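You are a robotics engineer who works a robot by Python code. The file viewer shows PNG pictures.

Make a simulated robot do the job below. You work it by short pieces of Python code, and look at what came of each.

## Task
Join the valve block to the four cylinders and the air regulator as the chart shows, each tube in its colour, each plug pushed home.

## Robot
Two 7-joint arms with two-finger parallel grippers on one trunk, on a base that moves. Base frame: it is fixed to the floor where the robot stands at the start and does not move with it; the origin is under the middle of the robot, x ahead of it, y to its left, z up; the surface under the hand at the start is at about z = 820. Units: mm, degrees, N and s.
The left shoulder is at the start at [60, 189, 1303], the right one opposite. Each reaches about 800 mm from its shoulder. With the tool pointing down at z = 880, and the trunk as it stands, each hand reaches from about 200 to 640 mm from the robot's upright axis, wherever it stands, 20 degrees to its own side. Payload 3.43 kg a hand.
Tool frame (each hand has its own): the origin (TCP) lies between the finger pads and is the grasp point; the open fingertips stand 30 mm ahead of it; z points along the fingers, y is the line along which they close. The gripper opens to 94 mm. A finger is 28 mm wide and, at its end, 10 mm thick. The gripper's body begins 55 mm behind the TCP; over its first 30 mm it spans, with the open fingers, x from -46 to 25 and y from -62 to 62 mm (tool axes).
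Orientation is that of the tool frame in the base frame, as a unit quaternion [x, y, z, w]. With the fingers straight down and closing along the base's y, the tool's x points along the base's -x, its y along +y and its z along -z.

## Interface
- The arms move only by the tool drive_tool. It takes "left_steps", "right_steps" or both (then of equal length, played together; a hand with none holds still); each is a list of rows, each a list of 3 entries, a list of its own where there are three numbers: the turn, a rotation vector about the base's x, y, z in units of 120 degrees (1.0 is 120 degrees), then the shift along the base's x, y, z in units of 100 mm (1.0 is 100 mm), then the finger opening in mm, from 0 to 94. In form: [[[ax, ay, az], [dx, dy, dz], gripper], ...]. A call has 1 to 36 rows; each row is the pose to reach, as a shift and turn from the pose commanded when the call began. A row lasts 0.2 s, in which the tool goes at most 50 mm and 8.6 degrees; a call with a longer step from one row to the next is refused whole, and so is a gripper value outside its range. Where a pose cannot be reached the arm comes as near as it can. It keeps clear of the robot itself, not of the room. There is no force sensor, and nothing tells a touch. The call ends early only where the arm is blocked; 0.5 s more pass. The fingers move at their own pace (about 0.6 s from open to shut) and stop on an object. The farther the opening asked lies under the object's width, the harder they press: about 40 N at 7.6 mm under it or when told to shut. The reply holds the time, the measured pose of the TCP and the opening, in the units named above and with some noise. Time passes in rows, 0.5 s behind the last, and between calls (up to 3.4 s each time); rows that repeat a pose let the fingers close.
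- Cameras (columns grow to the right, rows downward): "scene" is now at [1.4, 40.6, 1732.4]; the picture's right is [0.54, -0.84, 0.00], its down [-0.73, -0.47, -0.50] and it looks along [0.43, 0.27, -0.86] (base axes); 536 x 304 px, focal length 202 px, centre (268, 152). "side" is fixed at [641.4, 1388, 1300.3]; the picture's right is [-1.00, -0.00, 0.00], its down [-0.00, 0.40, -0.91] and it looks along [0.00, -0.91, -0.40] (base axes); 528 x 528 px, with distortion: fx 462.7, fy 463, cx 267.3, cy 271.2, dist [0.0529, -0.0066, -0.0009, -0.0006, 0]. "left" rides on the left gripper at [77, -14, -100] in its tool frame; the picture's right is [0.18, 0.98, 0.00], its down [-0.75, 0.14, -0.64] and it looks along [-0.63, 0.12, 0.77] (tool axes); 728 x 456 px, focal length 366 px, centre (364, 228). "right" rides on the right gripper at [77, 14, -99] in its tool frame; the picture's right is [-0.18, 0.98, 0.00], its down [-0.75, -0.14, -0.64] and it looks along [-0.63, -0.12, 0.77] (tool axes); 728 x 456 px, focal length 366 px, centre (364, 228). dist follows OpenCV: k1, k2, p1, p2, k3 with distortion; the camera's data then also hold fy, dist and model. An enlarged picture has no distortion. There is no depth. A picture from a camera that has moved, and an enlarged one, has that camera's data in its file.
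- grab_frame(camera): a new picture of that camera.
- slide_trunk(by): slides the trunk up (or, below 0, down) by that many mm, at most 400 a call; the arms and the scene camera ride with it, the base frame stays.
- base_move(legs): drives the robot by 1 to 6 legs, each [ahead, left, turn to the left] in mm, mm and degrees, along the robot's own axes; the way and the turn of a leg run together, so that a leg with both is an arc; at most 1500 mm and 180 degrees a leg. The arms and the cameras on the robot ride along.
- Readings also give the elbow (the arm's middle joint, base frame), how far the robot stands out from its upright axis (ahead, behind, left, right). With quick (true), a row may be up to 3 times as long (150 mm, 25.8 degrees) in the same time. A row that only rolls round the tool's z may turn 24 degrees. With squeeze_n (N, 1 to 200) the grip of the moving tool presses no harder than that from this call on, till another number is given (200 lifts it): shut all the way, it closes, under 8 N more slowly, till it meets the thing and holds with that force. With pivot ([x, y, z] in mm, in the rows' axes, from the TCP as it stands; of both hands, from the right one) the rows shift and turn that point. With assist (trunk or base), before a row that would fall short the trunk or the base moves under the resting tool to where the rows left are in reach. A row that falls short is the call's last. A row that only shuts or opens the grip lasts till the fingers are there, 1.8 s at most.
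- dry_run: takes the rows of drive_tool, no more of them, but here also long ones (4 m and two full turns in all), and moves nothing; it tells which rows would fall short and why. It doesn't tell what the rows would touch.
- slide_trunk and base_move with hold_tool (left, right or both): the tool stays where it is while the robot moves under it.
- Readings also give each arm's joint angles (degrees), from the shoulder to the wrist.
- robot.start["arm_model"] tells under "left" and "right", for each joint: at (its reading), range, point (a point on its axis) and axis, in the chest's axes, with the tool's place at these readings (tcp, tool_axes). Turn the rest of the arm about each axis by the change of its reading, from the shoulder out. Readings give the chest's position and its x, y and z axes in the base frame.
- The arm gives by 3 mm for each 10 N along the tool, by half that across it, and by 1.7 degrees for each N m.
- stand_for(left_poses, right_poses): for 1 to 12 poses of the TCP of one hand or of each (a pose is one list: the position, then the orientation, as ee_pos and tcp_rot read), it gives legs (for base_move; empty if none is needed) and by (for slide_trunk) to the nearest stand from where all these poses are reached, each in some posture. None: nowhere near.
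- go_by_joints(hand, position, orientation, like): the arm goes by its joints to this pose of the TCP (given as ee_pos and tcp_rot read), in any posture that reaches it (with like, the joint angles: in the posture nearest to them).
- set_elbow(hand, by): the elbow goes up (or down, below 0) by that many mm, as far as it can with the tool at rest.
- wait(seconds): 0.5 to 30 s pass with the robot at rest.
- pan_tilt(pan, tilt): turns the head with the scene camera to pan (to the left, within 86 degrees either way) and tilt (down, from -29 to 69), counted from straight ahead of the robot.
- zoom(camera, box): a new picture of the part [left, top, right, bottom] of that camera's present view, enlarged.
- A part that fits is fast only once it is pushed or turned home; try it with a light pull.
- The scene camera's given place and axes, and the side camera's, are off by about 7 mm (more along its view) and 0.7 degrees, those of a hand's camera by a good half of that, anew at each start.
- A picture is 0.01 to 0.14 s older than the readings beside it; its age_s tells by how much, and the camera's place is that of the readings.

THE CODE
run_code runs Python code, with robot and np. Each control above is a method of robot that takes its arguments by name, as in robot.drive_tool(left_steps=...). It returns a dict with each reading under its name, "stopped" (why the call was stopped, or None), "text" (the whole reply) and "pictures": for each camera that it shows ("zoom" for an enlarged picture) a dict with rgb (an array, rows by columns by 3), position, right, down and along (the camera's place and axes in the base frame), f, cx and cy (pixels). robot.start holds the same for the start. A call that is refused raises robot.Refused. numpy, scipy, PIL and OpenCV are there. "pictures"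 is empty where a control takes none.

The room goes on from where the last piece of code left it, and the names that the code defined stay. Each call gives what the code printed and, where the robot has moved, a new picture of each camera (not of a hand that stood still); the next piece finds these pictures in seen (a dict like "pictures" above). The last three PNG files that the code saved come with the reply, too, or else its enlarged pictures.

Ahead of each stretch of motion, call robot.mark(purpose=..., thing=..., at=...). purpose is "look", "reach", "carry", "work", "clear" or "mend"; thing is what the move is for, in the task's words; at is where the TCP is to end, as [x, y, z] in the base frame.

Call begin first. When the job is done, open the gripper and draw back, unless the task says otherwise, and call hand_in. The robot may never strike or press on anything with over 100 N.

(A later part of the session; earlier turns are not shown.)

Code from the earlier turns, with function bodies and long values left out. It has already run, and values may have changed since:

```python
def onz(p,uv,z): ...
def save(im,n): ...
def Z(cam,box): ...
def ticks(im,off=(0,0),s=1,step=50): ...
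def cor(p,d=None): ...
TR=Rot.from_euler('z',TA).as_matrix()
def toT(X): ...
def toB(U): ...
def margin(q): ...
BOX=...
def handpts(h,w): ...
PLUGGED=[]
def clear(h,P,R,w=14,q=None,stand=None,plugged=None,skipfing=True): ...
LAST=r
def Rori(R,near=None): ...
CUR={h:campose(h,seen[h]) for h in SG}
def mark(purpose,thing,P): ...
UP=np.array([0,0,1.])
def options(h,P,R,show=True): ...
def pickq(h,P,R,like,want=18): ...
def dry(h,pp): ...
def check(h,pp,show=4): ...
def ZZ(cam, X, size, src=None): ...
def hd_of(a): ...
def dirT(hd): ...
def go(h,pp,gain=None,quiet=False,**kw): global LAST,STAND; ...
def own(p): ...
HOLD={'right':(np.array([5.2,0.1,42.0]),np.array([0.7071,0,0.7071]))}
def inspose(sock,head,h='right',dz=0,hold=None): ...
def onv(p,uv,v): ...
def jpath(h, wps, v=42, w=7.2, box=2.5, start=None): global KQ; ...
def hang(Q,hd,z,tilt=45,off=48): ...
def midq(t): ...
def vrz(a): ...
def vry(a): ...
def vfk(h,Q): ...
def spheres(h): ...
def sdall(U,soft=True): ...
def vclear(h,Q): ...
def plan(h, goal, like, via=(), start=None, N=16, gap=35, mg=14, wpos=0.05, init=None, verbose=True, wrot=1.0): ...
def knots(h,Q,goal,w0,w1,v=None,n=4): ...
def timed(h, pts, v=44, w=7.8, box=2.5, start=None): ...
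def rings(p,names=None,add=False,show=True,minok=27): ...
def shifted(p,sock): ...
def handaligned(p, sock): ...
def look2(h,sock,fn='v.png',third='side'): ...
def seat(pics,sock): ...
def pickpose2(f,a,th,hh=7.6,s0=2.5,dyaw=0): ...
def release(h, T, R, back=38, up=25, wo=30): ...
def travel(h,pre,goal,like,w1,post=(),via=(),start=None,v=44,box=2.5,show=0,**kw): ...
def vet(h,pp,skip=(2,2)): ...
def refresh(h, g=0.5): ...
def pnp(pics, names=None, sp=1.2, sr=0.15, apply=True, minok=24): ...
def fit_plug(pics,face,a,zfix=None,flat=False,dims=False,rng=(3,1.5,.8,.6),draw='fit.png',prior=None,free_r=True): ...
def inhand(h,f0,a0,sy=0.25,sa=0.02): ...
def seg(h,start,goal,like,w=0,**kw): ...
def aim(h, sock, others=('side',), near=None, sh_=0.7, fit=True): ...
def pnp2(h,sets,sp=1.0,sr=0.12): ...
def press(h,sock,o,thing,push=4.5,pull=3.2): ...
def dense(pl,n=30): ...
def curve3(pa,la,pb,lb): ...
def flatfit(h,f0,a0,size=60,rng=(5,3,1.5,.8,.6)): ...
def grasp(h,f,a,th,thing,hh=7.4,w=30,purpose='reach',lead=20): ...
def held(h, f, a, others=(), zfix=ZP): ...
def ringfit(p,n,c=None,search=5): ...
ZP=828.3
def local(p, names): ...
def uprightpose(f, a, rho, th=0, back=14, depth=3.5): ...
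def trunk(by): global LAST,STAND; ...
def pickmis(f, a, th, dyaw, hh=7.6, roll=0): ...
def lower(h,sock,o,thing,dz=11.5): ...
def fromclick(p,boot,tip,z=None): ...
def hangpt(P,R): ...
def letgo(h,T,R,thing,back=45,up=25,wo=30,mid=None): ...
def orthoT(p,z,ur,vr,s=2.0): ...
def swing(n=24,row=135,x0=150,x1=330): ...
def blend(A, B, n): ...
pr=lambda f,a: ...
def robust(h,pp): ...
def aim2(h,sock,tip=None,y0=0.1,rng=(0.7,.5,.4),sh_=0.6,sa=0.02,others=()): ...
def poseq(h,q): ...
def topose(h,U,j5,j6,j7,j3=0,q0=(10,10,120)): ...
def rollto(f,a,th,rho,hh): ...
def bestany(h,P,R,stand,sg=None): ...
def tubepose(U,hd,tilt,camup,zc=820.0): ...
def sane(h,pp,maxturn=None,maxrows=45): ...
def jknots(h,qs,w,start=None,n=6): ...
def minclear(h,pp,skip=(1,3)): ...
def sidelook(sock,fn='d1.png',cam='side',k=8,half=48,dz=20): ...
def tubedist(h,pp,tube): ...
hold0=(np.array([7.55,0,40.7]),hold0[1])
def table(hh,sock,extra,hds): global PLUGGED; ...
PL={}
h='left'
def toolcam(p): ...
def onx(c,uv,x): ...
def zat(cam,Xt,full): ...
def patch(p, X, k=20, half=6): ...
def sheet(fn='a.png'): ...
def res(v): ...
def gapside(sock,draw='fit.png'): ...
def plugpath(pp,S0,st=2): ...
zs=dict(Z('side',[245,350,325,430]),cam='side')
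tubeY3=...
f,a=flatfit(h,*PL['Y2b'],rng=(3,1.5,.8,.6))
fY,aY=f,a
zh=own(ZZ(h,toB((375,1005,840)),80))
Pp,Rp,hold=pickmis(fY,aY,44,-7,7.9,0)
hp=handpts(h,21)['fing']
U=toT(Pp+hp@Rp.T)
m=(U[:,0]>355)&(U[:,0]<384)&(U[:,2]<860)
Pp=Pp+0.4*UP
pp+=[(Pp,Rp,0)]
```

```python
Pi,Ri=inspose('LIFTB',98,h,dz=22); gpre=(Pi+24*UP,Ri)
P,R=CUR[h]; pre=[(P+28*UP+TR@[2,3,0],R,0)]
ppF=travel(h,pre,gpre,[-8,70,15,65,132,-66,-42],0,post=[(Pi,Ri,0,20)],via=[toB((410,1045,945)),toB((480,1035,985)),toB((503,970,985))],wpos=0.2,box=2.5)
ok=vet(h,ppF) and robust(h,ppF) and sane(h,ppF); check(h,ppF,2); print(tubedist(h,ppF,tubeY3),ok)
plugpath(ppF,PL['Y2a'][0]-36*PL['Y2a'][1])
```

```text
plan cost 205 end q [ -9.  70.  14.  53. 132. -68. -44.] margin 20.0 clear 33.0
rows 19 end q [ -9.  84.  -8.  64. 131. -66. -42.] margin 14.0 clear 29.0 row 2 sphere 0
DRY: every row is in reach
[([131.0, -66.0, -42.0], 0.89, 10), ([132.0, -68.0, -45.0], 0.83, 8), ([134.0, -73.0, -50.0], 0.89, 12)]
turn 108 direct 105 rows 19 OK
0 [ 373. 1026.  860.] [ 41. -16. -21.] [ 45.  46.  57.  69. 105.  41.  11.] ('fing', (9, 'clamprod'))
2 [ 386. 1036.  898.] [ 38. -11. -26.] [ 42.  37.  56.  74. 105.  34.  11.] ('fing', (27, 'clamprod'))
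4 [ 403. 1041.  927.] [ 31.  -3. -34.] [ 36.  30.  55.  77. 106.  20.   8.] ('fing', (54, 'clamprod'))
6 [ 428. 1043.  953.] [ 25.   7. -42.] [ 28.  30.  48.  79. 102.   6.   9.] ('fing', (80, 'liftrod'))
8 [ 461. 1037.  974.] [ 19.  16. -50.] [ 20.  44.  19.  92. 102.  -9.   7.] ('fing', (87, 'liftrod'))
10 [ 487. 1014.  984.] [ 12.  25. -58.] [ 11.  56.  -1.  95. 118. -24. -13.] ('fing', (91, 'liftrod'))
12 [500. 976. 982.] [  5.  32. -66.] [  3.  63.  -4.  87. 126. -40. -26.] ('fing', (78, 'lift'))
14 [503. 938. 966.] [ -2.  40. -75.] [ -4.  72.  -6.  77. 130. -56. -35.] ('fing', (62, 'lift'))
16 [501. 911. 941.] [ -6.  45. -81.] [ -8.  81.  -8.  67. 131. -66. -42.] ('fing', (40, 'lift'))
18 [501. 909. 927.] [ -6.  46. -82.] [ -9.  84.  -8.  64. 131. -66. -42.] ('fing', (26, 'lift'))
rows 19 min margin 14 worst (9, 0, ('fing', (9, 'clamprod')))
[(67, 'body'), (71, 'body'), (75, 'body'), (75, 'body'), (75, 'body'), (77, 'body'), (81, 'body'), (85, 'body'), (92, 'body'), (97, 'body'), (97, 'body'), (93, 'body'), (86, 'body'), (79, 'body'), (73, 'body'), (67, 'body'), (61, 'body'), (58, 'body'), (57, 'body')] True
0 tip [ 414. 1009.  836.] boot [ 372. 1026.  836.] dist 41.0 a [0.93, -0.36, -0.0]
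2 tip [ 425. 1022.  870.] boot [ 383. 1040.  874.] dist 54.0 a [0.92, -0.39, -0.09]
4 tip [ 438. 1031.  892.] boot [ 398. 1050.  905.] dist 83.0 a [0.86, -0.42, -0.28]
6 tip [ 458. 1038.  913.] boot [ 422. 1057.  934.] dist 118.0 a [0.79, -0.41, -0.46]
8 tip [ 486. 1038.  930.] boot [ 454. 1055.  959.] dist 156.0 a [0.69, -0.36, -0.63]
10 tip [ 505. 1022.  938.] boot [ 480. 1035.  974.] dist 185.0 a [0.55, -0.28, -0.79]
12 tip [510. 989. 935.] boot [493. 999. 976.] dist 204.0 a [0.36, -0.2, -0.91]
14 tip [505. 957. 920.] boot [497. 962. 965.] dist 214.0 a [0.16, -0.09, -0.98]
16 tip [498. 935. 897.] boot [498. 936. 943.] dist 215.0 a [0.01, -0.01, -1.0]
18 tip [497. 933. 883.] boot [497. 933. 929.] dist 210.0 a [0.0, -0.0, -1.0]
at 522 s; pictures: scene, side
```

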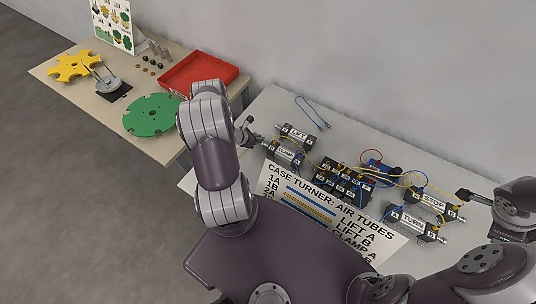

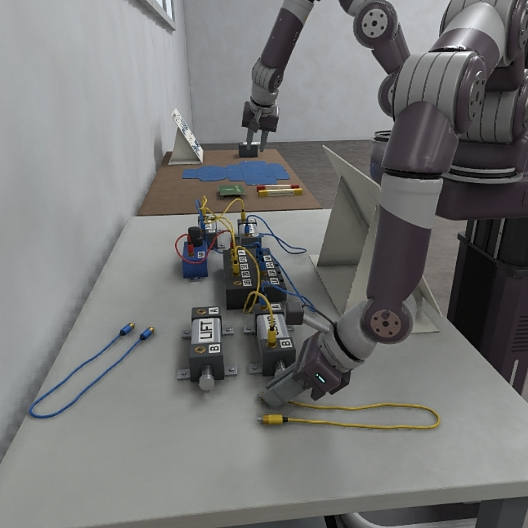

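```python
ppA=timed(h,ppF[:11],v=44,w=7.6,box=1.6); restF=ppF[11:]
if vet(h,ppA):
    mark('carry','yellow tube plug to LIFT B',Pi); r=go(h,ppA)
    save(Z('side',[160,270,420,528])['rgb'],'a.png')
```

```text
rows 11 end q [ 11.  56.  -1.  95. 118. -24. -13.] margin 15.0 clear 41.0 row 2 sphere 0
DRY: every row is in reach
t 524.3 at [ 486.2 1014.7  984. ] err [-0.8  1.9 -0.8] [0.3, 0.01, 0.17] grip 12.4 q [ 12.  52.   7.  92. 118. -24. -13.] chest z 1232.4 []
at 525 s; pictures: scene, left, side, a.png
```

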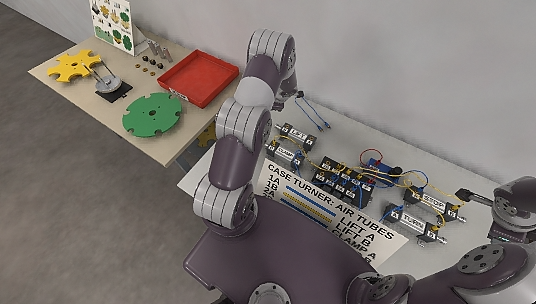

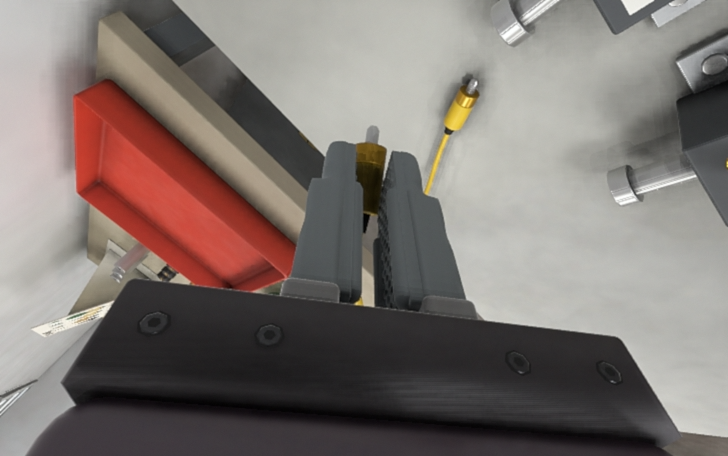

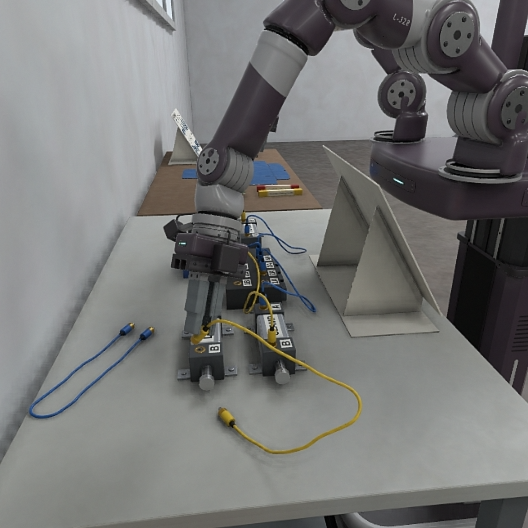

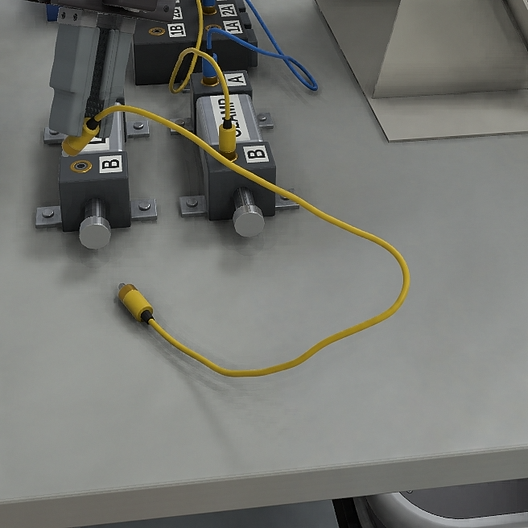

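```python
pp=timed(h,restF,v=40,w=7.6,box=1.6)
if vet(h,pp) and sane(h,pp):
    r=go(h,pp); save(Z('side',[160,270,420,528])['rgb'],'a.png')
```

```text
rows 8 end q [ -9.  81.  -3.  63. 131. -66. -42.] margin 23.0 clear 53.0 row 5 sphere 0
DRY: every row is in reach
turn 41 direct 41 rows 8 OK
t 527.3 at [501.3 907.9 927.7] err [ 0.3 -1.9  1.7] [0.04, 0.07, 0.08] grip 12.4 q [ -9.  80.  -2.  63. 131. -66. -42.] chest z 1231.6 []
at 528 s; pictures: scene, left, side, a.png
```

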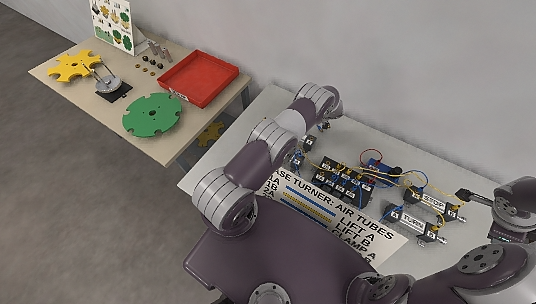

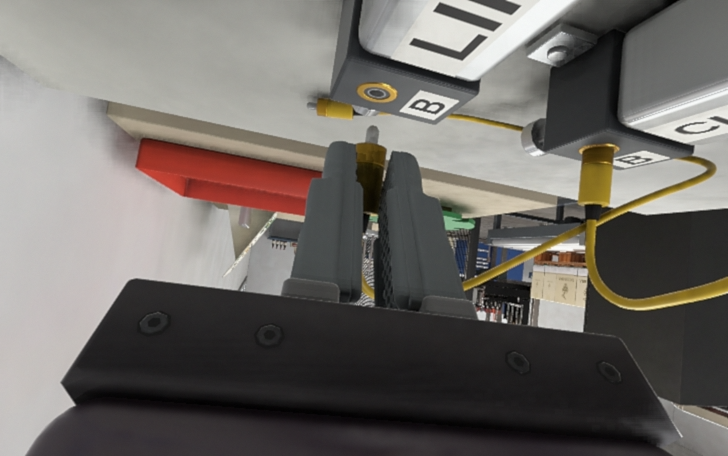

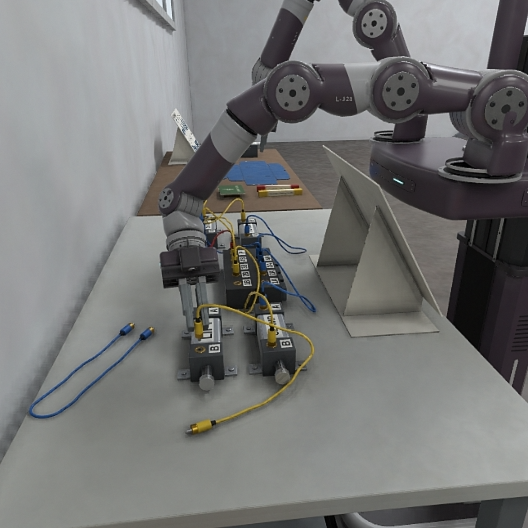

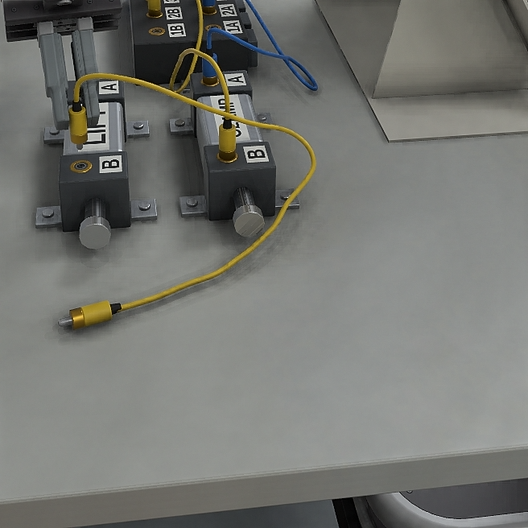

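```python
p=refresh(h); o,a_,o0=aim(h,'LIFTB',others=('side',)); sidelook('LIFTB',k=4,half=110,dz=16)
```

```text
settled [ 0.6 -1.8  0.5]
pnp ['LIFTB'] shift [-0.56, 0.51, 1.56] turn [0.02, 0.01, 0.0] res 0.2 scales [np.float64(1.009)]
pnp [('LIFTB', 1.009)] shift [-0.57, 0.49, 1.61] turn [0.01, 0.01, 0.0] res 0.1
prior [-0.47, -0.57, 24.58] axis [-0.001, 0.001, -1.0]
side ring off [0.02, 0.03] scale 0.991 36 0.25
fit   [-0.11, -1.27, 24.7] axis [0.009, -0.025, -1.0] [np.float64(-0.18), np.float64(-0.34)] (57, 0.47) in tool [7.91, -0.01, 40.61] [0.738, -0.006, 0.675]
marks [[457.0, 642.0], [446.0, 494.0], [436.0, 369.0], [422.0, 192.0], [409.0, 12.0]] per mm u [-14.6   1. ] v [-0.2  8.1]
at 531 s; pictures: fit.png, d1.png
```

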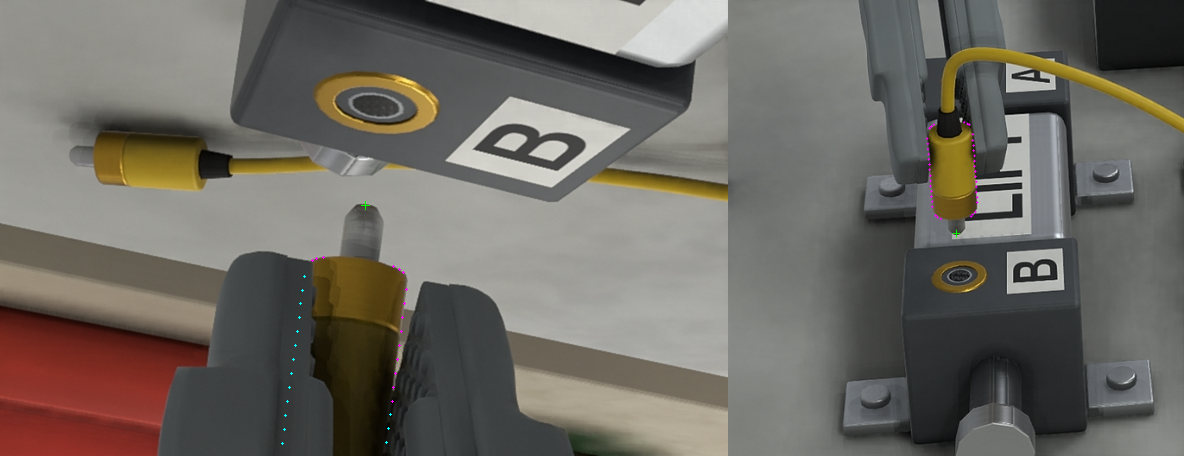

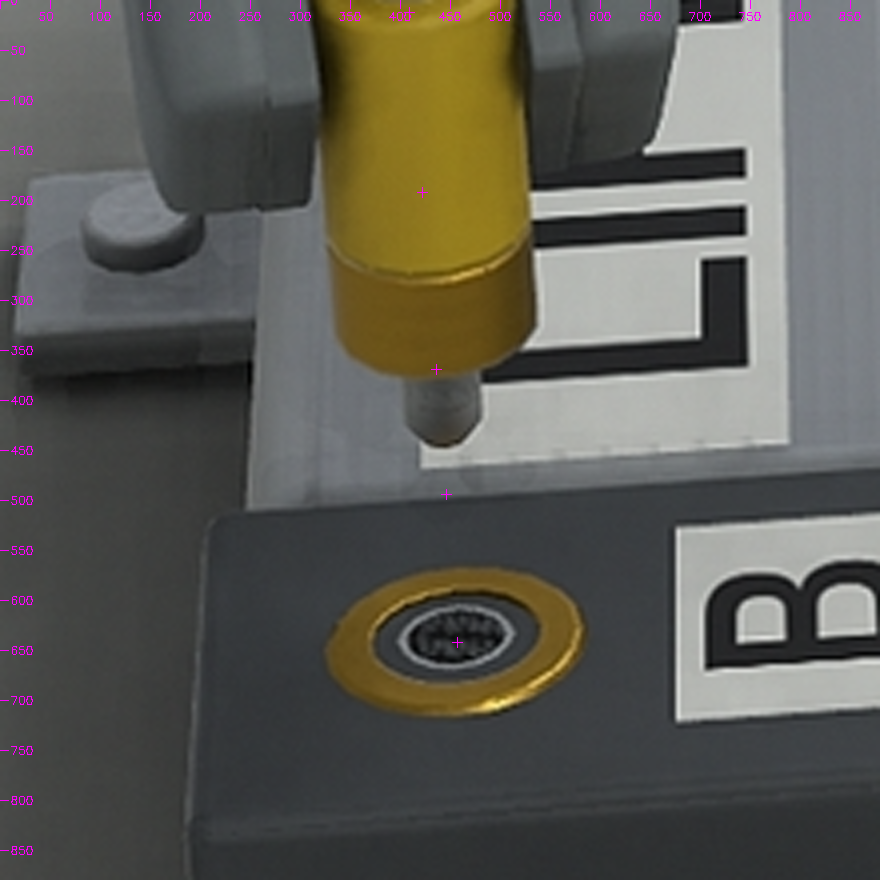

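```python
o=TR@np.array([-0.1,-1.25,24.6])
T,Rr,okp=press(h,'LIFTB',o,'yellow tube plug',push=6,pull=2.3); gapside('LIFTB',None); zh,zsd=look2(h,'LIFTB')
```

```text
t 532.9 at [500.8 909.6 898.7] err [ 0.5 -1.   5.5] [1.17, 0.06, 0.31] grip 12.4 q [ -9.  86.  -3.  56. 131. -68. -42.] chest z 1232.6 []
pressed: hand is [ 0.5 -1.  -0.5] from the seat
t 533.6 at [500.8 909.6 907. ] err [ 1.6 -0.1 -3.6] [0.07, 0.02, -0.04] grip 12.4 q [ -9.  84.  -2.  59. 131. -66. -42.] chest z 1231.5 []
side: face [0.14, 0.0, -1.23] [0.001, 0.003, -1.0] [np.float64(-0.07)] (36, 0.82)
at 534 s; pictures: scene, left, side, v.png
```

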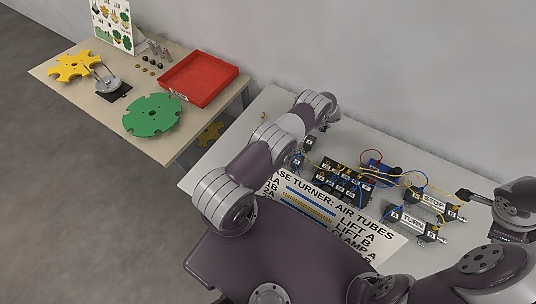

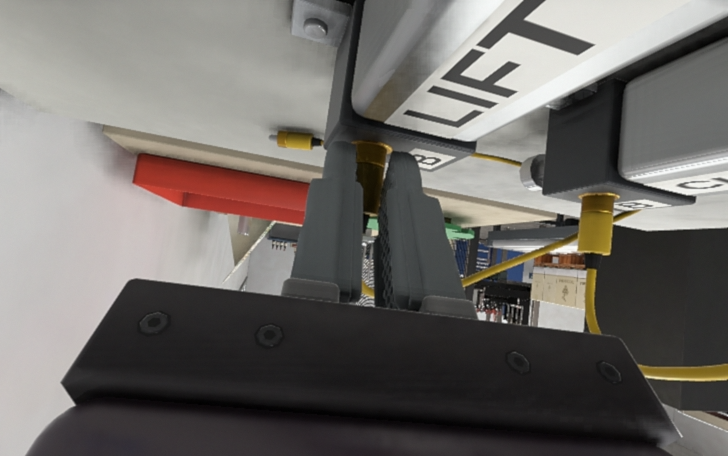

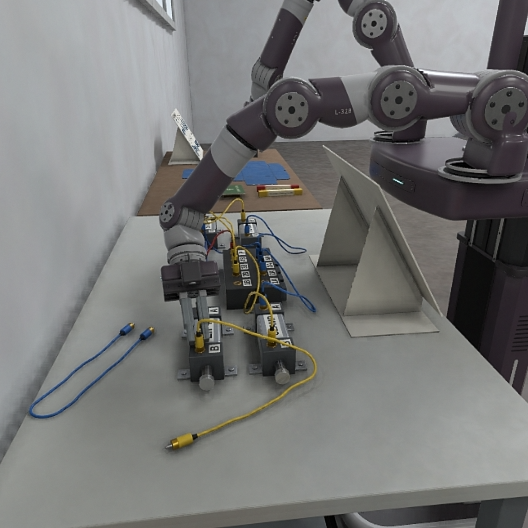

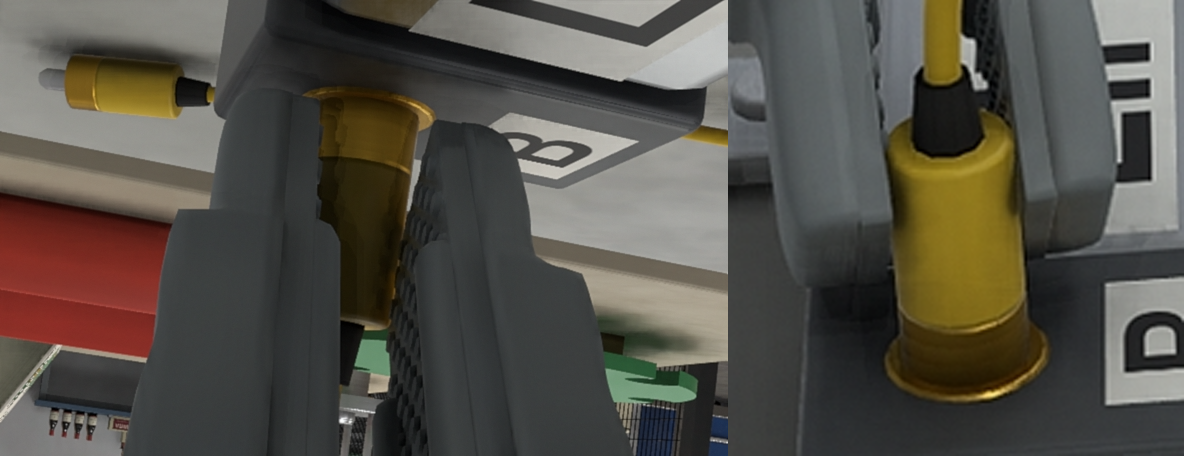

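```python
PLUGGED.append('LIFTB')
r=letgo(h,T,Rr,'yellow tube plug in LIFT B',back=45,up=22,wo=28)
zd=dict(Z('side',[150,410,210,470]),cam='side'); save(ticks(zd['rgb']),'a.png')
zs=dict(Z('side',[150,280,350,480]),cam='side'); save(ticks(zs['rgb']),'b.png')
```

```text
DRY: every row is in reach
t 535.4 at [505.9 877.  957.8] err [ 1.8 -1.7 -0.1] [0.09, 0.04, -0.08] grip 28.5 q [-12.  78.  -3.  62. 134. -70. -43.] chest z 1231.3 []
at 535 s; pictures: scene, left, side, a.png, b.png
```

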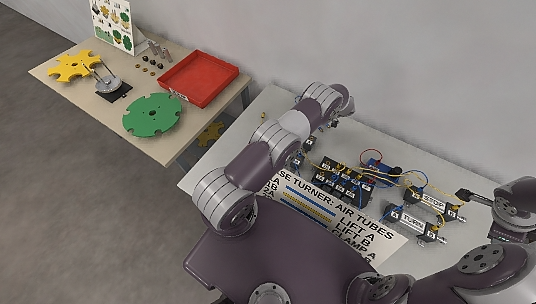

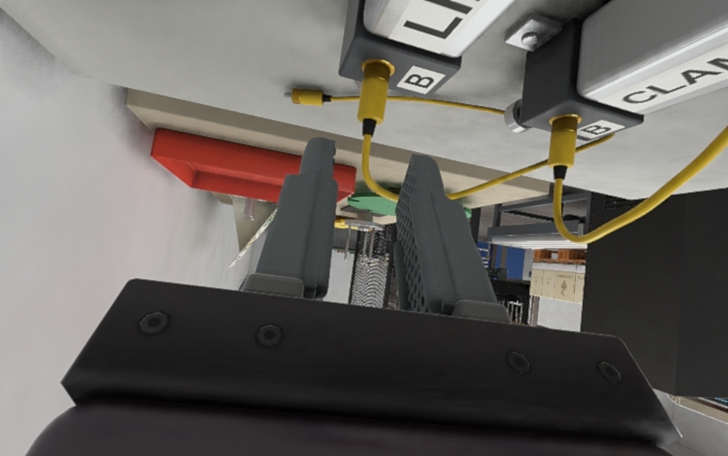

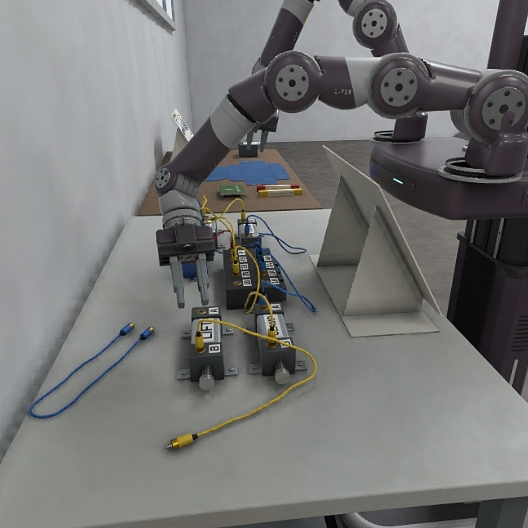

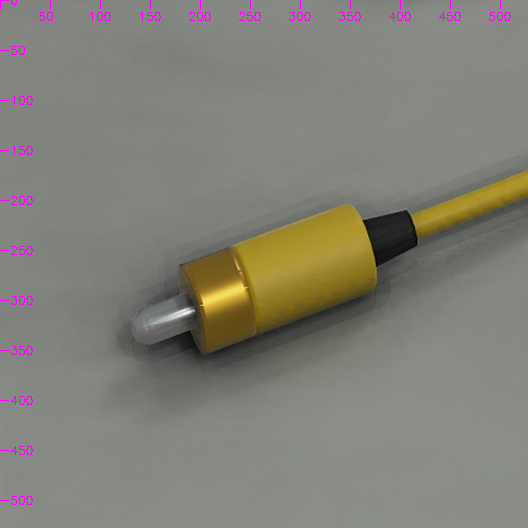

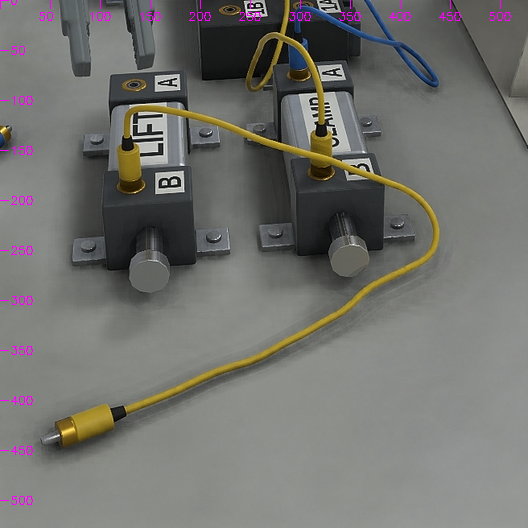

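```python
f0,a0=fromclick(zd,(414,226),(134,330)); fY,aY,b,qq=fit_plug([zd],f0,a0,zfix=ZP,flat=True,draw=None); print(toT(fY),hd_of(aY),b,qq)
pl=own(dict(robot.grab_frame(camera=h)['pictures'][h],cam=h))
la=[(128,125),(135,108),(165,107),(220,122),(280,145),(340,165),(400,188),(430,215),(437,245),(410,268),(360,295),(310,330),(250,360),(190,385),(130,408)]
lb=[(367,136),(366,165),(375,190),(395,199),(450,197),(500,180),(545,162),(580,149),(612,137),(590,122),(505,112),(440,101),(390,99),(332,98)]
curve3(zs,la,pl,lb)
Pp,Rp,hold=pickpose2(fY,aY,44,7.9); print('  ',toT(Pp),clear(h,Pp,Rp,24)); options(h,Pp,Rp)
for dy in (-10,-20):
    x=pickmis(fY,aY,44,dy,7.9); print(dy); options(h,x[0],x[1])
for hd in (-135,-120,-105,-90,-75,-60,-45,-30):
    Pi,Ri=inspose('1B',hd,h,hold=hold0); print('1B',hd,min(list(clear(h,Pi,Ri,26).values())[1:]),tubedist(h,[(Pi,Ri,14)],tubeY3)); options(h,Pi,Ri)
```

```text
click length 45.6 [ 500.9 1082.4  828.3] 21.8
[ 535.  1096.   828.3] 21.66944713398796 [np.float64(-0.16)] (37, 0.64)
(128, 125) [([497.0, 933.0, 914.0], np.float64(0.02), np.float64(0.1)), ([497.0, 906.0, 899.0], np.float64(0.9), np.float64(1.7))]
(135, 108) [([492.0, 938.0, 929.0], np.float64(0.07), np.float64(0.4)), ([493.0, 893.0, 903.0], np.float64(0.87), np.float64(0.6))]
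(165, 107) [([474.0, 950.0, 934.0], np.float64(0.12), np.float64(2.0)), ([474.0, 890.0, 901.0], np.float64(0.79), np.float64(1.1))]
(220, 122) [([442.0, 962.0, 929.0], np.float64(0.19), np.float64(1.7)), ([439.0, 900.0, 893.0], np.float64(0.69), np.float64(1.3))]
(280, 145) [([407.0, 966.0, 913.0], np.float64(0.28), np.float64(0.8)), ([401.0, 912.0, 880.0], np.float64(0.61), np.float64(1.4))]
(340, 165) [([369.0, 958.0, 891.0], np.float64(0.39), np.float64(0.0)), ([364.0, 927.0, 871.0], np.float64(0.56), np.float64(0.9))]
(400, 188) [([331.0, 959.0, 872.0], np.float64(0.46), np.float64(0.4)), ([329.0, 946.0, 863.0], np.float64(0.53), np.float64(0.5))]
(430, 215) [([316.0, 979.0, 864.0], np.float64(0.46), np.float64(0.2)), ([312.0, 962.0, 854.0], np.float64(0.53), np.float64(2.6))]
(437, 245) [([320.0, 1016.0, 869.0], np.float64(0.39), np.float64(0.9)), ([311.0, 979.0, 842.0], np.float64(0.56), np.float64(0.3))]
(410, 268) [([345.0, 1058.0, 886.0], np.float64(0.29), np.float64(1.5)), ([329.0, 989.0, 835.0], np.float64(0.6), np.float64(2.4))]
(360, 295) [([379.0, 1096.0, 902.0], np.float64(0.19), np.float64(2.4)), ([364.0, 1011.0, 834.0], np.float64(0.7), np.float64(0.1))]
(310, 330) [([407.0, 1121.0, 903.0], np.float64(0.14), np.float64(2.3)), ([396.0, 1031.0, 828.0], np.float64(0.78), np.float64(0.1))]
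(250, 360) [([437.0, 1126.0, 893.0], np.float64(0.09), np.float64(1.5)), ([431.0, 1047.0, 825.0], np.float64(0.85), np.float64(3.0))]
(190, 385) [([465.0, 1065.0, 826.0], np.float64(0.92), np.float64(3.3))]
(130, 408) [([497.0, 1080.0, 828.0], np.float64(0.99), np.float64(3.1))]
   [ 503.6 1083.5  852.1] {'fing': (50, 'liftrod'), 'body': (26, 'liftrod'), 'cam': (137, 'liftrod'), 'wrist': (69, 'clamprod')}
   (1, 1, 1) [ 28.  52.  79.  13. 151.   9.  24.] psi 144 m 11 (26, 'liftrod')
   (-1, -1, -1) [  28.   52.   76.   18.  -24.  -11. -161.] psi 146 m 11 (26, 'liftrod')
-10
   (1, 1, 1) [ 31.  54.  65.  31. 131.  18.  33.] psi 150 m 29 (38, 'liftrod')
   (-1, -1, -1) [  31.   54.   65.   31.  -49.  -18. -147.] psi 150 m 25 (38, 'liftrod')
-20
   (1, 1, 1) [ 35.  58.  58.  34. 111.  24.  42.] psi 150 m 31 (41, 'table')
   (-1, -1, -1) [  35.   58.   58.   34.  -69.  -24. -138.] psi 150 m 32 (41, 'table')
1B -135 (41, 'lift') [(25, 'fing')]
   (-1, -1, 1) [  -4.   84.    7.   43. -147.  -82.   33.] psi 134 m 17 (4, 'block')
1B -120 (38, 'pCLAMPA') [(16, 'body')]
   (-1, -1, 1) [  -1.   79.    2.   65. -137.  -68.   32.] psi 146 m 27 (4, 'block')
1B -105 (25, 'pCLAMPA') [(20, 'body')]
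   (-1, -1, 1) [   1.   67.   18.   69. -125.  -58.   30.] psi 154 m 39 (4, 'block')
1B -90 (25, 'pCLAMPA') [(8, 'cam')]
   (1, 1, -1) [   2.   76.   -9.   99.   74.   48. -161.] psi 166 m 7 (4, 'block')
   (-1, -1, 1) [   2.   54.   36.   70. -110.  -50.   26.] psi 160 m 54 (4, 'block')
1B -75 (17, 'pCLAMPA') [(12, 'cam')]
   (1, 1, -1) [   2.   45.   48.   73.   89.   45. -160.] psi 166 m 10 (4, 'block')
   (-1, -1, 1) [  2.  52.  33.  85. -87. -45.  14.] psi 170 m 59 (4, 'block')
1B -60 (19, 'pCLAMPA') [(15, 'fing')]
   (1, 1, -1) [  -1.   28.   77.   59.  105.   40. -158.] psi 164 m 14 (4, 'block')
   (-1, -1, 1) [ -1.  50.  35.  94. -61. -45.   2.] psi 178 m 53 (4, 'block')
   (-1, -1, -1) [ -1.  61.  13. 108. -58. -47.  -2.] psi 182 m 39 (4, 'block')
1B -45 (27, 'pCLAMPA') [(10, 'fing')]
   (1, 1, -1) [  -7.   19.   88.   59.  130.   36. -165.] psi 166 m 7 (4, 'block')
   (-1, -1, 1) [ -7.  36.  58.  84. -40. -44.   2.] psi 178 m 37 (4, 'block')
   (-1, -1, -1) [ -7.  43.  46.  94. -38. -48.  -2.] psi 182 m 49 (4, 'block')
1B -30 (28, 'pCLAMPA') [(8, 'fing')]
   (-1, -1, 1) [-15.  28.  69.  80. -16. -44.   1.] psi 178 m 26 (4, 'block')
   (-1, -1, -1) [-15.  42.  46.  98. -14. -52.  -2.] psi 186 m 49 (4, 'block')
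at 535 s; pictures: none, as the robot has not moved
```

```python
PL['Y2a']=(fY,aY)
tubeY2=np.array([toB(x) for x in [(497,933,907),(492,938,929),(474,950,934),(442,962,929),(407,966,913),(369,958,891),(331,957,868),(312,970,850),(311,979,842),(329,989,835),(364,1011,830),(431,1047,825),(500,1082,828)]])
zb1=dict(Z('side',[20,300,170,450]),cam='side'); save(ticks(zb1['rgb']),'a.png')
save(orthoT(zb1,823,(520,780),(700,1120),s=2.4),'b.png')
print(BOX)
```

```text
{'block': (328, 449, 484, 715, 820.5, 869.5), 'solen': (316, 329, 535, 709, 820.5, 861.5), 'lift': (460, 518, 785, 955, 820.5, 869.5), 'liftrod': (477, 501, 955, 995, 832.5, 857.5), 'clamp': (340, 398, 785, 955, 820.5, 869.5), 'clamprod': (357, 381, 955, 995, 832.5, 857.5), 'stop': (460, 518, 182, 357, 820.5, 869.5), 'stoprod': (477, 503, 141, 182, 832.5, 857.5), 'turn': (340, 398, 232, 405, 820.5, 869.5), 'turnrod': (357, 383, 191, 232, 832.5, 857.5), 'air': (487, 549, 409, 539, 820.5, 869.5), 'knob': (500, 539, 418, 457, 820.5, 916.5), 'standbase': (38, 216, 433, 861, 820.5, 824.5), 'wall': (760, 900, -500, 2000, 0, 2500), 'liftfoot': (439, 539, 793, 819, 820.5, 827.5), 'lift2foot': (439, 539, 923, 949, 820.5, 827.5), 'clampfoot': (319, 419, 793, 819, 820.5, 827.5), 'clamp2foot': (319, 419, 923, 949, 820.5, 827.5), 'stopfoot': (439, 539, 321, 347, 820.5, 827.5), 'stop2foot': (439, 539, 191, 217, 820.5, 827.5), 'turnfoot': (319, 419, 371, 397, 820.5, 827.5), 'turn2foot': (319, 419, 241, 267, 820.5, 827.5)}
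at 535 s; pictures: a.png, b.png
```

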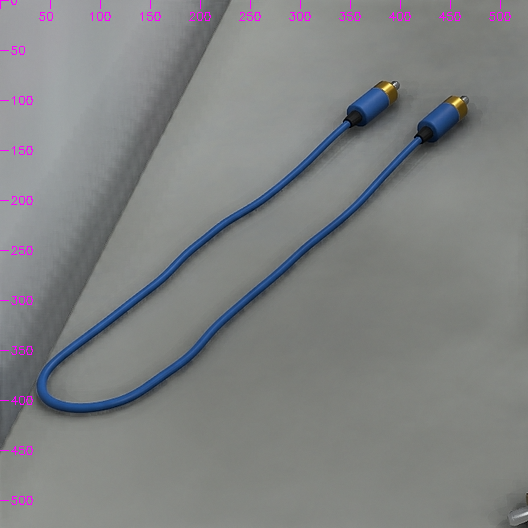

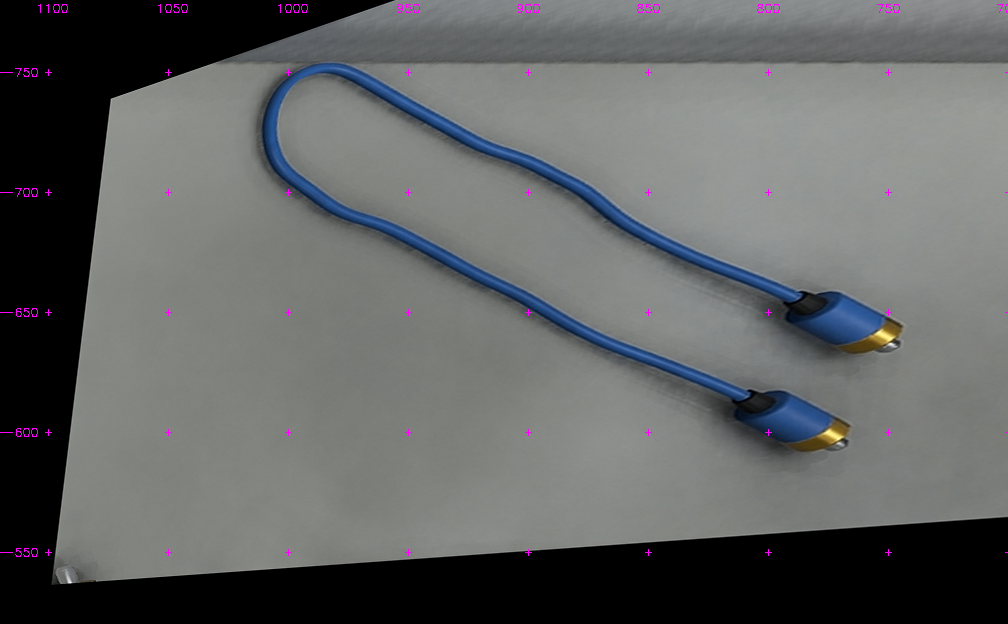

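```python
for hd in (0,12,25):
  for tilt in (35,42,50,58):
    for cu in (False,True):
        P_,R_=tubepose((716,1006),hd,tilt,cu,819.6); op=options(h,P_,R_,show=False)
        if op: print(hd,tilt,cu,toT(P_).round(),[(k,b.round().tolist(),round(margin(b))) for k,b in op.items()],min(list(clear(h,P_,R_,20).values())[1:]))
fb=toB((597.8,786.5,ZP)); ab=dirT(-117.7)
for th in (0,10,-15):
  for rho in (10,15,20,25):
    P_,R_=uprightpose(fb,ab,rho,th); print('up',th,rho,toT(P_).round(),clear(h,P_,R_,26,skipfing=False)); options(h,P_,R_)
```

```text
up 0 10 [600. 801. 854.] {'fing': (0, 'table'), 'body': (34, 'lift'), 'cam': (92, 'lift'), 'wrist': (91, 'lift')}
   (1, 1, 1) [-2. 96. -6. 34.  6. 47. 61.] psi 124 m 8 (34, 'lift')
up 0 15 [598. 802. 854.] {'fing': (-2, 'table'), 'body': (27, 'lift'), 'cam': (85, 'lift'), 'wrist': (83, 'lift')}
   (1, 1, 1) [-2. 87.  1. 43. 12. 35. 55.] psi 132 m 20 (27, 'lift')
up 0 20 [596. 803. 853.] {'fing': (-3, 'table'), 'body': (19, 'lift'), 'cam': (79, 'lift'), 'wrist': (74, 'lift')}
   (1, 1, 1) [-1. 84.  3. 51. 21. 26. 45.] psi 138 m 29 (19, 'lift')
   (-1, -1, -1) [  -1.   84.    3.   51. -159.  -26. -135.] psi 138 m 5 (19, 'lift')
up 0 25 [594. 804. 852.] {'fing': (-5, 'table'), 'body': (11, 'lift'), 'cam': (73, 'lift'), 'wrist': (66, 'lift')}
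   (1, 1, 1) [ 0. 79. 11. 53. 37. 19. 28.] psi 142 m 36 (11, 'lift')
   (-1, -1, -1) [   0.   79.   11.   53. -143.  -19. -152.] psi 142 m 20 (11, 'lift')
up 10 10 [602. 805. 854.] {'fing': (-2, 'table'), 'body': (40, 'lift'), 'cam': (97, 'lift'), 'wrist': (94, 'lift')}
up 10 15 [600. 806. 854.] {'fing': (-4, 'table'), 'body': (32, 'lift'), 'cam': (90, 'lift'), 'wrist': (85, 'lift')}
   (1, 1, 1) [ 2. 99. -3. 23. 20. 54. 48.] psi 120 m 1 (30, 'chart')
   (-1, -1, -1) [   2.   99.   -3.   23. -160.  -54. -132.] psi 120 m 4 (30, 'chart')
up 10 20 [599. 807. 853.] {'fing': (-6, 'table'), 'body': (24, 'lift'), 'cam': (84, 'lift'), 'wrist': (75, 'lift')}
   (1, 1, 1) [ 3. 91.  1. 38. 29. 42. 37.] psi 130 m 13 (24, 'lift')
   (-1, -1, -1) [   3.   91.    1.   38. -151.  -42. -143.] psi 130 m 13 (24, 'lift')
up 10 25 [597. 808. 852.] {'fing': (-7, 'table'), 'body': (16, 'lift'), 'cam': (77, 'lift'), 'wrist': (65, 'lift')}
   (1, 1, 1) [ 4. 87.  3. 46. 40. 35. 24.] psi 136 m 20 (16, 'lift')
   (-1, -1, -1) [   4.   81.   20.   31. -143.  -38. -152.] psi 132 m 20 (16, 'lift')
up -15 10 [597. 795. 854.] {'fing': (-3, 'table'), 'body': (23, 'lift'), 'cam': (90, 'lift'), 'wrist': (79, 'lift')}
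   (1, -1, 1) [ -8.  89.  -3.  48. -20.  33.  87.] psi 134 m 22 (23, 'lift')
   (-1, 1, -1) [ -8.  89.  -3.  48. 160. -33. -93.] psi 134 m 4 (23, 'lift')
up -15 15 [595. 796. 853.] {'fing': (-5, 'table'), 'body': (16, 'lift'), 'cam': (85, 'lift'), 'wrist': (72, 'lift')}
   (1, -1, 1) [ -8.  79.  13.  46. -22.  24.  90.] psi 138 m 31 (16, 'lift')
   (-1, 1, -1) [ -8.  85.  -1.  57. 156. -23. -88.] psi 140 m 8 (16, 'lift')
up -15 20 [593. 797. 852.] {'fing': (-7, 'table'), 'body': (9, 'lift'), 'cam': (80, 'lift'), 'wrist': (66, 'lift')}
   (1, -1, 1) [ -7.  74.  19.  48. -27.  16.  96.] psi 142 m 39 (9, 'lift')
   (-1, 1, -1) [ -7.  78.   9.  57. 150. -14. -80.] psi 144 m 14 (9, 'lift')
up -15 25 [592. 798. 851.] {'fing': (-8, 'table'), 'body': (2, 'lift'), 'cam': (72, 'block'), 'wrist': (59, 'lift')}
   (1, -1, 1) [ -6.  71.  23.  52. -43.   7. 113.] psi 146 m 48 (2, 'lift')
   (-1, 1, -1) [ -6.  75.  13.  60. 125.  -6. -55.] psi 148 m 39 (2, 'lift')
at 535 s; pictures: none, as the robot has not moved
```

```python
fa=toB((638.3,765.1,ZP))
for nm,ff in (('b',fb),('a',fa)):
    f,a,b,qq=fit_plug([ZZ('side',ff-14*ab,60)],ff,ab,zfix=ZP,flat=True,draw=None); print(nm,toT(f),hd_of(a),b,qq)
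aplug=np.array([fa+10*ab,fa-36*ab])
for c in [(604,799),(598,790),(600,770),(604,810)]:
  for hd in (-80,-72,-64,-56):
    a_=dirT(hd); f_=toB((c[0],c[1],ZP))+14*a_; P_,R_,_=pickpose2(f_,a_,44,7.9); op=options(h,P_,R_,show=False); cl=clear(h,P_,R_,20)
    print(c,hd,[(k,b.round().astype(int).tolist(),round(margin(b))) for k,b in op.items() if k[0]==1],cl['body'],cl['wrist'],tubedist(h,[(P_,R_,20)],aplug),tubedist(h,[(P_,R_,20)],tubeY2))
```

```text
b [596.6 787.1 828.3] -117.38811766280664 [np.float64(-0.31)] (39, 0.58)
a [637.2 765.8 828.3] -117.30127878634339 [np.float64(-0.32)] (39, 0.37)
(604, 799) -80 [] (22, 'lift') (50, 'pLIFTB') [(26, 'fing')] [(50, 'body')]
(604, 799) -72 [] (14, 'lift') (40, 'pLIFTB') [(27, 'fing')] [(43, 'wrist')]
(604, 799) -64 [((1, 1, 1), [11, 98, 0, 34, 58, 52, 65], 3)] (8, 'lift') (29, 'pLIFTB') [(28, 'fing')] [(30, 'wrist')]
(604, 799) -56 [((1, 1, 1), [10, 88, 8, 44, 68, 43, 59], 12)] (5, 'lift') (26, 'pLIFTB') [(29, 'fing')] [(26, 'wrist')]
(598, 790) -80 [] (16, 'lift') (48, 'pLIFTB') [(27, 'fing')] [(53, 'body')]
(598, 790) -72 [] (9, 'lift') (37, 'pLIFTB') [(28, 'fing')] [(42, 'wrist')]
(598, 790) -64 [((1, 1, 1), [10, 96, -2, 42, 61, 50, 61], 5)] (5, 'lift') (31, 'pLIFTB') [(29, 'fing')] [(29, 'wrist')]
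(598, 790) -56 [((1, 1, 1), [9, 91, -3, 56, 73, 41, 54], 14)] (4, 'lift') (27, 'pLIFTB') [(30, 'fing')] [(25, 'wrist')]
(600, 770) -80 [] (18, 'lift') (56, 'lift') [(18, 'fing')] [(63, 'wrist')]
(600, 770) -72 [] (10, 'lift') (45, 'pLIFTB') [(19, 'fing')] [(49, 'wrist')]
(600, 770) -64 [((1, 1, 1), [8, 94, 3, 40, 62, 48, 62], 7)] (5, 'lift') (39, 'lift') [(20, 'fing')] [(41, 'wrist')]
(600, 770) -56 [((1, 1, 1), [7, 89, 1, 54, 75, 40, 55], 15)] (5, 'lift') (36, 'lift') [(21, 'fing')] [(37, 'wrist')]
(604, 810) -80 [] (22, 'lift') (49, 'pLIFTB') [(31, 'fing')] [(43, 'body')]
(604, 810) -72 [] (14, 'lift') (36, 'pLIFTB') [(32, 'fing')] [(41, 'body')]
(604, 810) -64 [((1, 1, 1), [12, 98, 2, 30, 56, 54, 67], 1)] (8, 'lift') (25, 'pLIFTB') [(33, 'fing')] [(30, 'wrist')]
(604, 810) -56 [((1, 1, 1), [12, 90, 4, 46, 68, 44, 59], 11)] (5, 'lift') (20, 'pLIFTB') [(34, 'fing')] [(19, 'wrist')]
at 535 s; pictures: 1432_zoom.png, 1434_zoom.png
```

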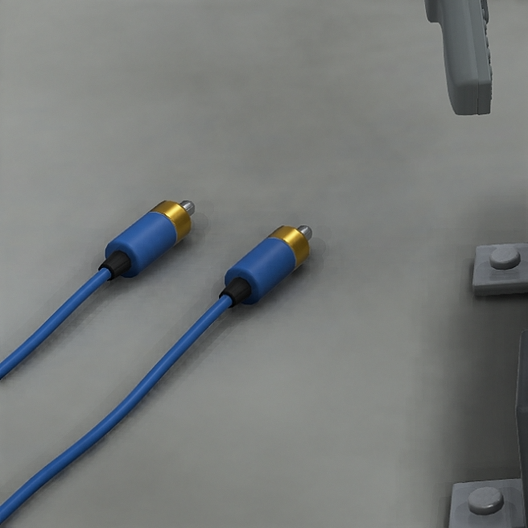

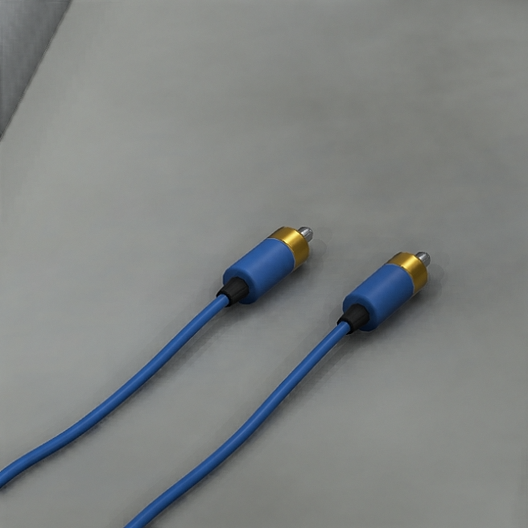

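```python
tubeR=np.array([toB(x) for x in [(525,510,907),(540,520,935),(575,560,915),(560,590,890),(510,580,885),(470,540,920),(440,515,935),(422,510,907)]])
for c in [(575,745),(560,720),(575,715),(550,695),(565,690),(535,670),(550,660)]:
  for hd in (-105,-95,-85,-75,-65):
    a_=dirT(hd); f_=toB((c[0],c[1],ZP))+14*a_; P_,R_,_=pickpose2(f_,a_,44,7.9); op=options(h,P_,R_,show=False); cl=clear(h,P_,R_,20)
    s=[(k,b.round().astype(int).tolist(),round(margin(b))) for k,b in op.items() if k[0]==1]
    if s: print(c,hd,s,cl['fing'],cl['body'],cl['wrist'],tubedist(h,[(P_,R_,20)],tubeR))
```

```text
(575, 745) -75 [((1, 1, 1), [7, 98, -6, 44, 58, 54, 58], 1)] (17, 'lift') (5, 'lift') (38, 'lift') [(147, 'fing')]
(575, 745) -65 [((1, 1, 1), [6, 94, -11, 63, 72, 44, 50], 11)] (9, 'lift') (-4, 'lift') (34, 'lift') [(145, 'fing')]
(560, 720) -75 [((1, 1, 1), [4, 90, 2, 50, 63, 50, 52], 5)] (12, 'lift') (-5, 'lift') (35, 'lift') [(125, 'fing')]
(560, 720) -65 [((1, 1, 1), [3, 85, 4, 62, 78, 41, 45], 14)] (13, 'lift') (-8, 'lift') (34, 'lift') [(122, 'fing')]
(575, 715) -75 [((1, 1, 1), [3, 93, 4, 39, 60, 52, 60], 3)] (21, 'lift') (8, 'lift') (38, 'lift') [(119, 'fing')]
(575, 715) -65 [((1, 1, 1), [2, 88, 1, 57, 74, 42, 51], 13)] (21, 'lift') (-4, 'lift') (34, 'lift') [(117, 'fing')]
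(550, 695) -75 [((1, 1, 1), [1, 90, -3, 59, 68, 47, 48], 8)] (28, 'lift') (-1, 'lift') (34, 'lift') [(104, 'fing')]
(550, 695) -65 [((1, 1, 1), [0, 80, 11, 61, 83, 40, 42], 15)] (28, 'lift') (-1, 'lift') (34, 'lift') [(101, 'fing')]
(565, 690) -75 [((1, 1, 1), [1, 89, 6, 45, 64, 49, 56], 6)] (36, 'lift') (4, 'lift') (37, 'lift') [(98, 'fing')]
(565, 690) -65 [((1, 1, 1), [-1, 83, 10, 55, 78, 40, 48], 15)] (39, 'lift') (6, 'lift') (34, 'lift') [(95, 'fing')]
(535, 670) -85 [((1, 1, 1), [-1, 93, -4, 53, 61, 52, 51], 3)] (48, 'lift') (11, 'lift') (34, 'lift') [(86, 'fing')]
(535, 670) -75 [((1, 1, 1), [-2, 86, 1, 63, 74, 44, 44], 11)] (47, 'block') (10, 'lift') (34, 'lift') [(85, 'fing')]
(535, 670) -65 [((1, 1, 1), [-3, 79, 8, 68, 90, 38, 36], 17)] (36, 'block') (8, 'block') (34, 'lift') [(82, 'fing')]
(550, 660) -85 [((1, 1, 1), [-2, 96, -3, 42, 57, 55, 57], 0)] (59, 'lift') (18, 'lift') (38, 'lift') [(77, 'fing')]
(550, 660) -75 [((1, 1, 1), [-3, 91, -4, 59, 71, 44, 50], 11)] (60, 'block') (20, 'lift') (34, 'lift') [(75, 'fing')]
(550, 660) -65 [((1, 1, 1), [-4, 81, 9, 62, 86, 38, 42], 17)] (50, 'block') (18, 'lift') (36, 'lift') [(73, 'fing')]
at 535 s; pictures: none, as the robot has not moved
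```

```python
fb=toB((597.0,786.8,ZP)); ab=dirT(-117.5)
Pp,Rp=uprightpose(fb,ab,11.5,0,back=14,depth=4.0); print(toT(Pp),Rori(Rp).round(),clear(h,Pp,Rp,20,skipfing=False)); options(h,Pp,Rp)
goal=(Pp+40*UP,Rp); options(h,*goal)
q0=np.array(LAST[h+'_joint angles'],float)
ks=[topose(h,(535,865,975),112,-34,-20,j3=0,q0=(-10,70,70))[1],topose(h,(575,835,965),70,0,15,j3=2,q0=(-5,70,70))[1],topose(h,(595,810,930),28,26,45,j3=2,q0=(-3,75,60))[1]]
qe=pickq(h,goal[0],goal[1],[-2,85,0,48,8,40,58]); print(qe.round())
K=jknots(h,[q0]+ks+[qe],22); K[-1]=(goal[0],goal[1],22)
pp=timed(h,K,v=40,box=2.2)
ok=vet(h,pp) and robust(h,pp) and sane(h,pp); check(h,pp,1); print(min(tubedist(h,pp,tubeY2)),ok)
```

```text
[598.9 801.6 853.8] [  10.   -5. -118.] {'fing': (0, 'table'), 'body': (31, 'lift'), 'cam': (89, 'lift'), 'wrist': (88, 'lift')}
   (1, 1, 1) [-2. 90.  4. 32.  7. 44. 60.] psi 126 m 11 (31, 'lift')
   (1, 1, 1) [-2. 83.  0. 44.  7. 42. 59.] psi 128 m 13 (50, 'liftfoot')
[535. 865. 975.] [ 20.  29. -88.] [ -9.  61.   0.  88. 112. -34. -20.]
[575. 835. 965.] [ 31.  -0. -95.] [-1. 60.  2. 88. 70.  0. 15.]
[595. 810. 930.] [  19.  -12. -110.] [ 1. 71.  2. 65. 28. 26. 45.]
[-2. 83.  0. 44.  7. 42. 59.]
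rows 15 end q [ -2.  91. -17.  54.   8.  41.  59.] margin 9.0 clear 22.0 row 2 sphere 0
DRY: every row is in reach
[([8.0, 41.0, 59.0], 0.79, 38), ([7.0, 42.0, 59.0], 0.79, 57), ([7.0, 46.0, 60.0], 0.55, 86)]
turn 94 direct 61 rows 15 OK
0 [507. 877. 960.] [ -5.  45. -82.] [-12.  76.  -2.  64. 133. -68. -42.] ('fing', (41, 'pLIFTB'))
1 [510. 878. 965.] [  0.  43. -84.] [-12.  71.  -1.  70. 130. -61. -38.] ('fing', (43, 'pLIFTB'))
2 [514. 877. 972.] [  7.  39. -86.] [-11.  65.   2.  78. 125. -51. -33.] ('fing', (46, 'pLIFTB'))
3 [521. 872. 975.] [ 14.  34. -87.] [-10.  61.   4.  82. 119. -43. -27.] ('fing', (50, 'pLIFTB'))
4 [535. 865. 975.] [ 20.  29. -88.] [ -9.  58.   6.  84. 113. -35. -22.] ('fing', (55, 'pLIFTB'))
5 [552. 858. 974.] [ 25.  23. -89.] [ -8.  57.   7.  84. 107. -27. -16.] ('fing', (67, 'pLIFTB'))
6 [566. 853. 973.] [ 29.  17. -90.] [ -6.  56.   9.  83. 100. -19. -10.] ('fing', (79, 'lift'))
7 [575. 848. 970.] [ 31.  10. -92.] [ -3.  55.  12.  82.  94. -11.  -6.] ('fing', (83, 'lift'))
8 [576. 838. 966.] [ 31.   2. -95.] [ -1.  58.   6.  85.  96.  -2. -11.] ('fing', (80, 'lift'))
9 [577. 823. 960.] [ 29.  -5. -99.] [ -0.  69. -14.  93.  58.   6.  25.] ('fing', (76, 'lift'))
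10 [585. 813. 949.] [  25.  -10. -104.] [  1.  72. -13.  86.  44.  14.  35.] ('fing', (72, 'lift'))
11 [593. 809. 932.] [  20.  -11. -109.] [  1.  78. -14.  76.  29.  24.  44.] ('fing', (67, 'lift'))
12 [596. 807. 912.] [  14.   -9. -114.] [ -0.  84. -16.  65.  17.  33.  53.] ('fing', (60, 'lift'))
13 [598. 803. 899.] [  11.   -6. -117.] [ -2.  89. -16.  57.  10.  39.  58.] ('fing', (55, 'liftfoot'))
14 [599. 802. 894.] [  10.   -5. -118.] [ -2.  91. -17.  54.   8.  41.  59.] ('fing', (52, 'liftfoot'))
rows 15 min margin 9 worst (41, 0, ('fing', (41, 'pLIFTB')))
(37, 'fing') True
at 535 s; pictures: scene, side
```

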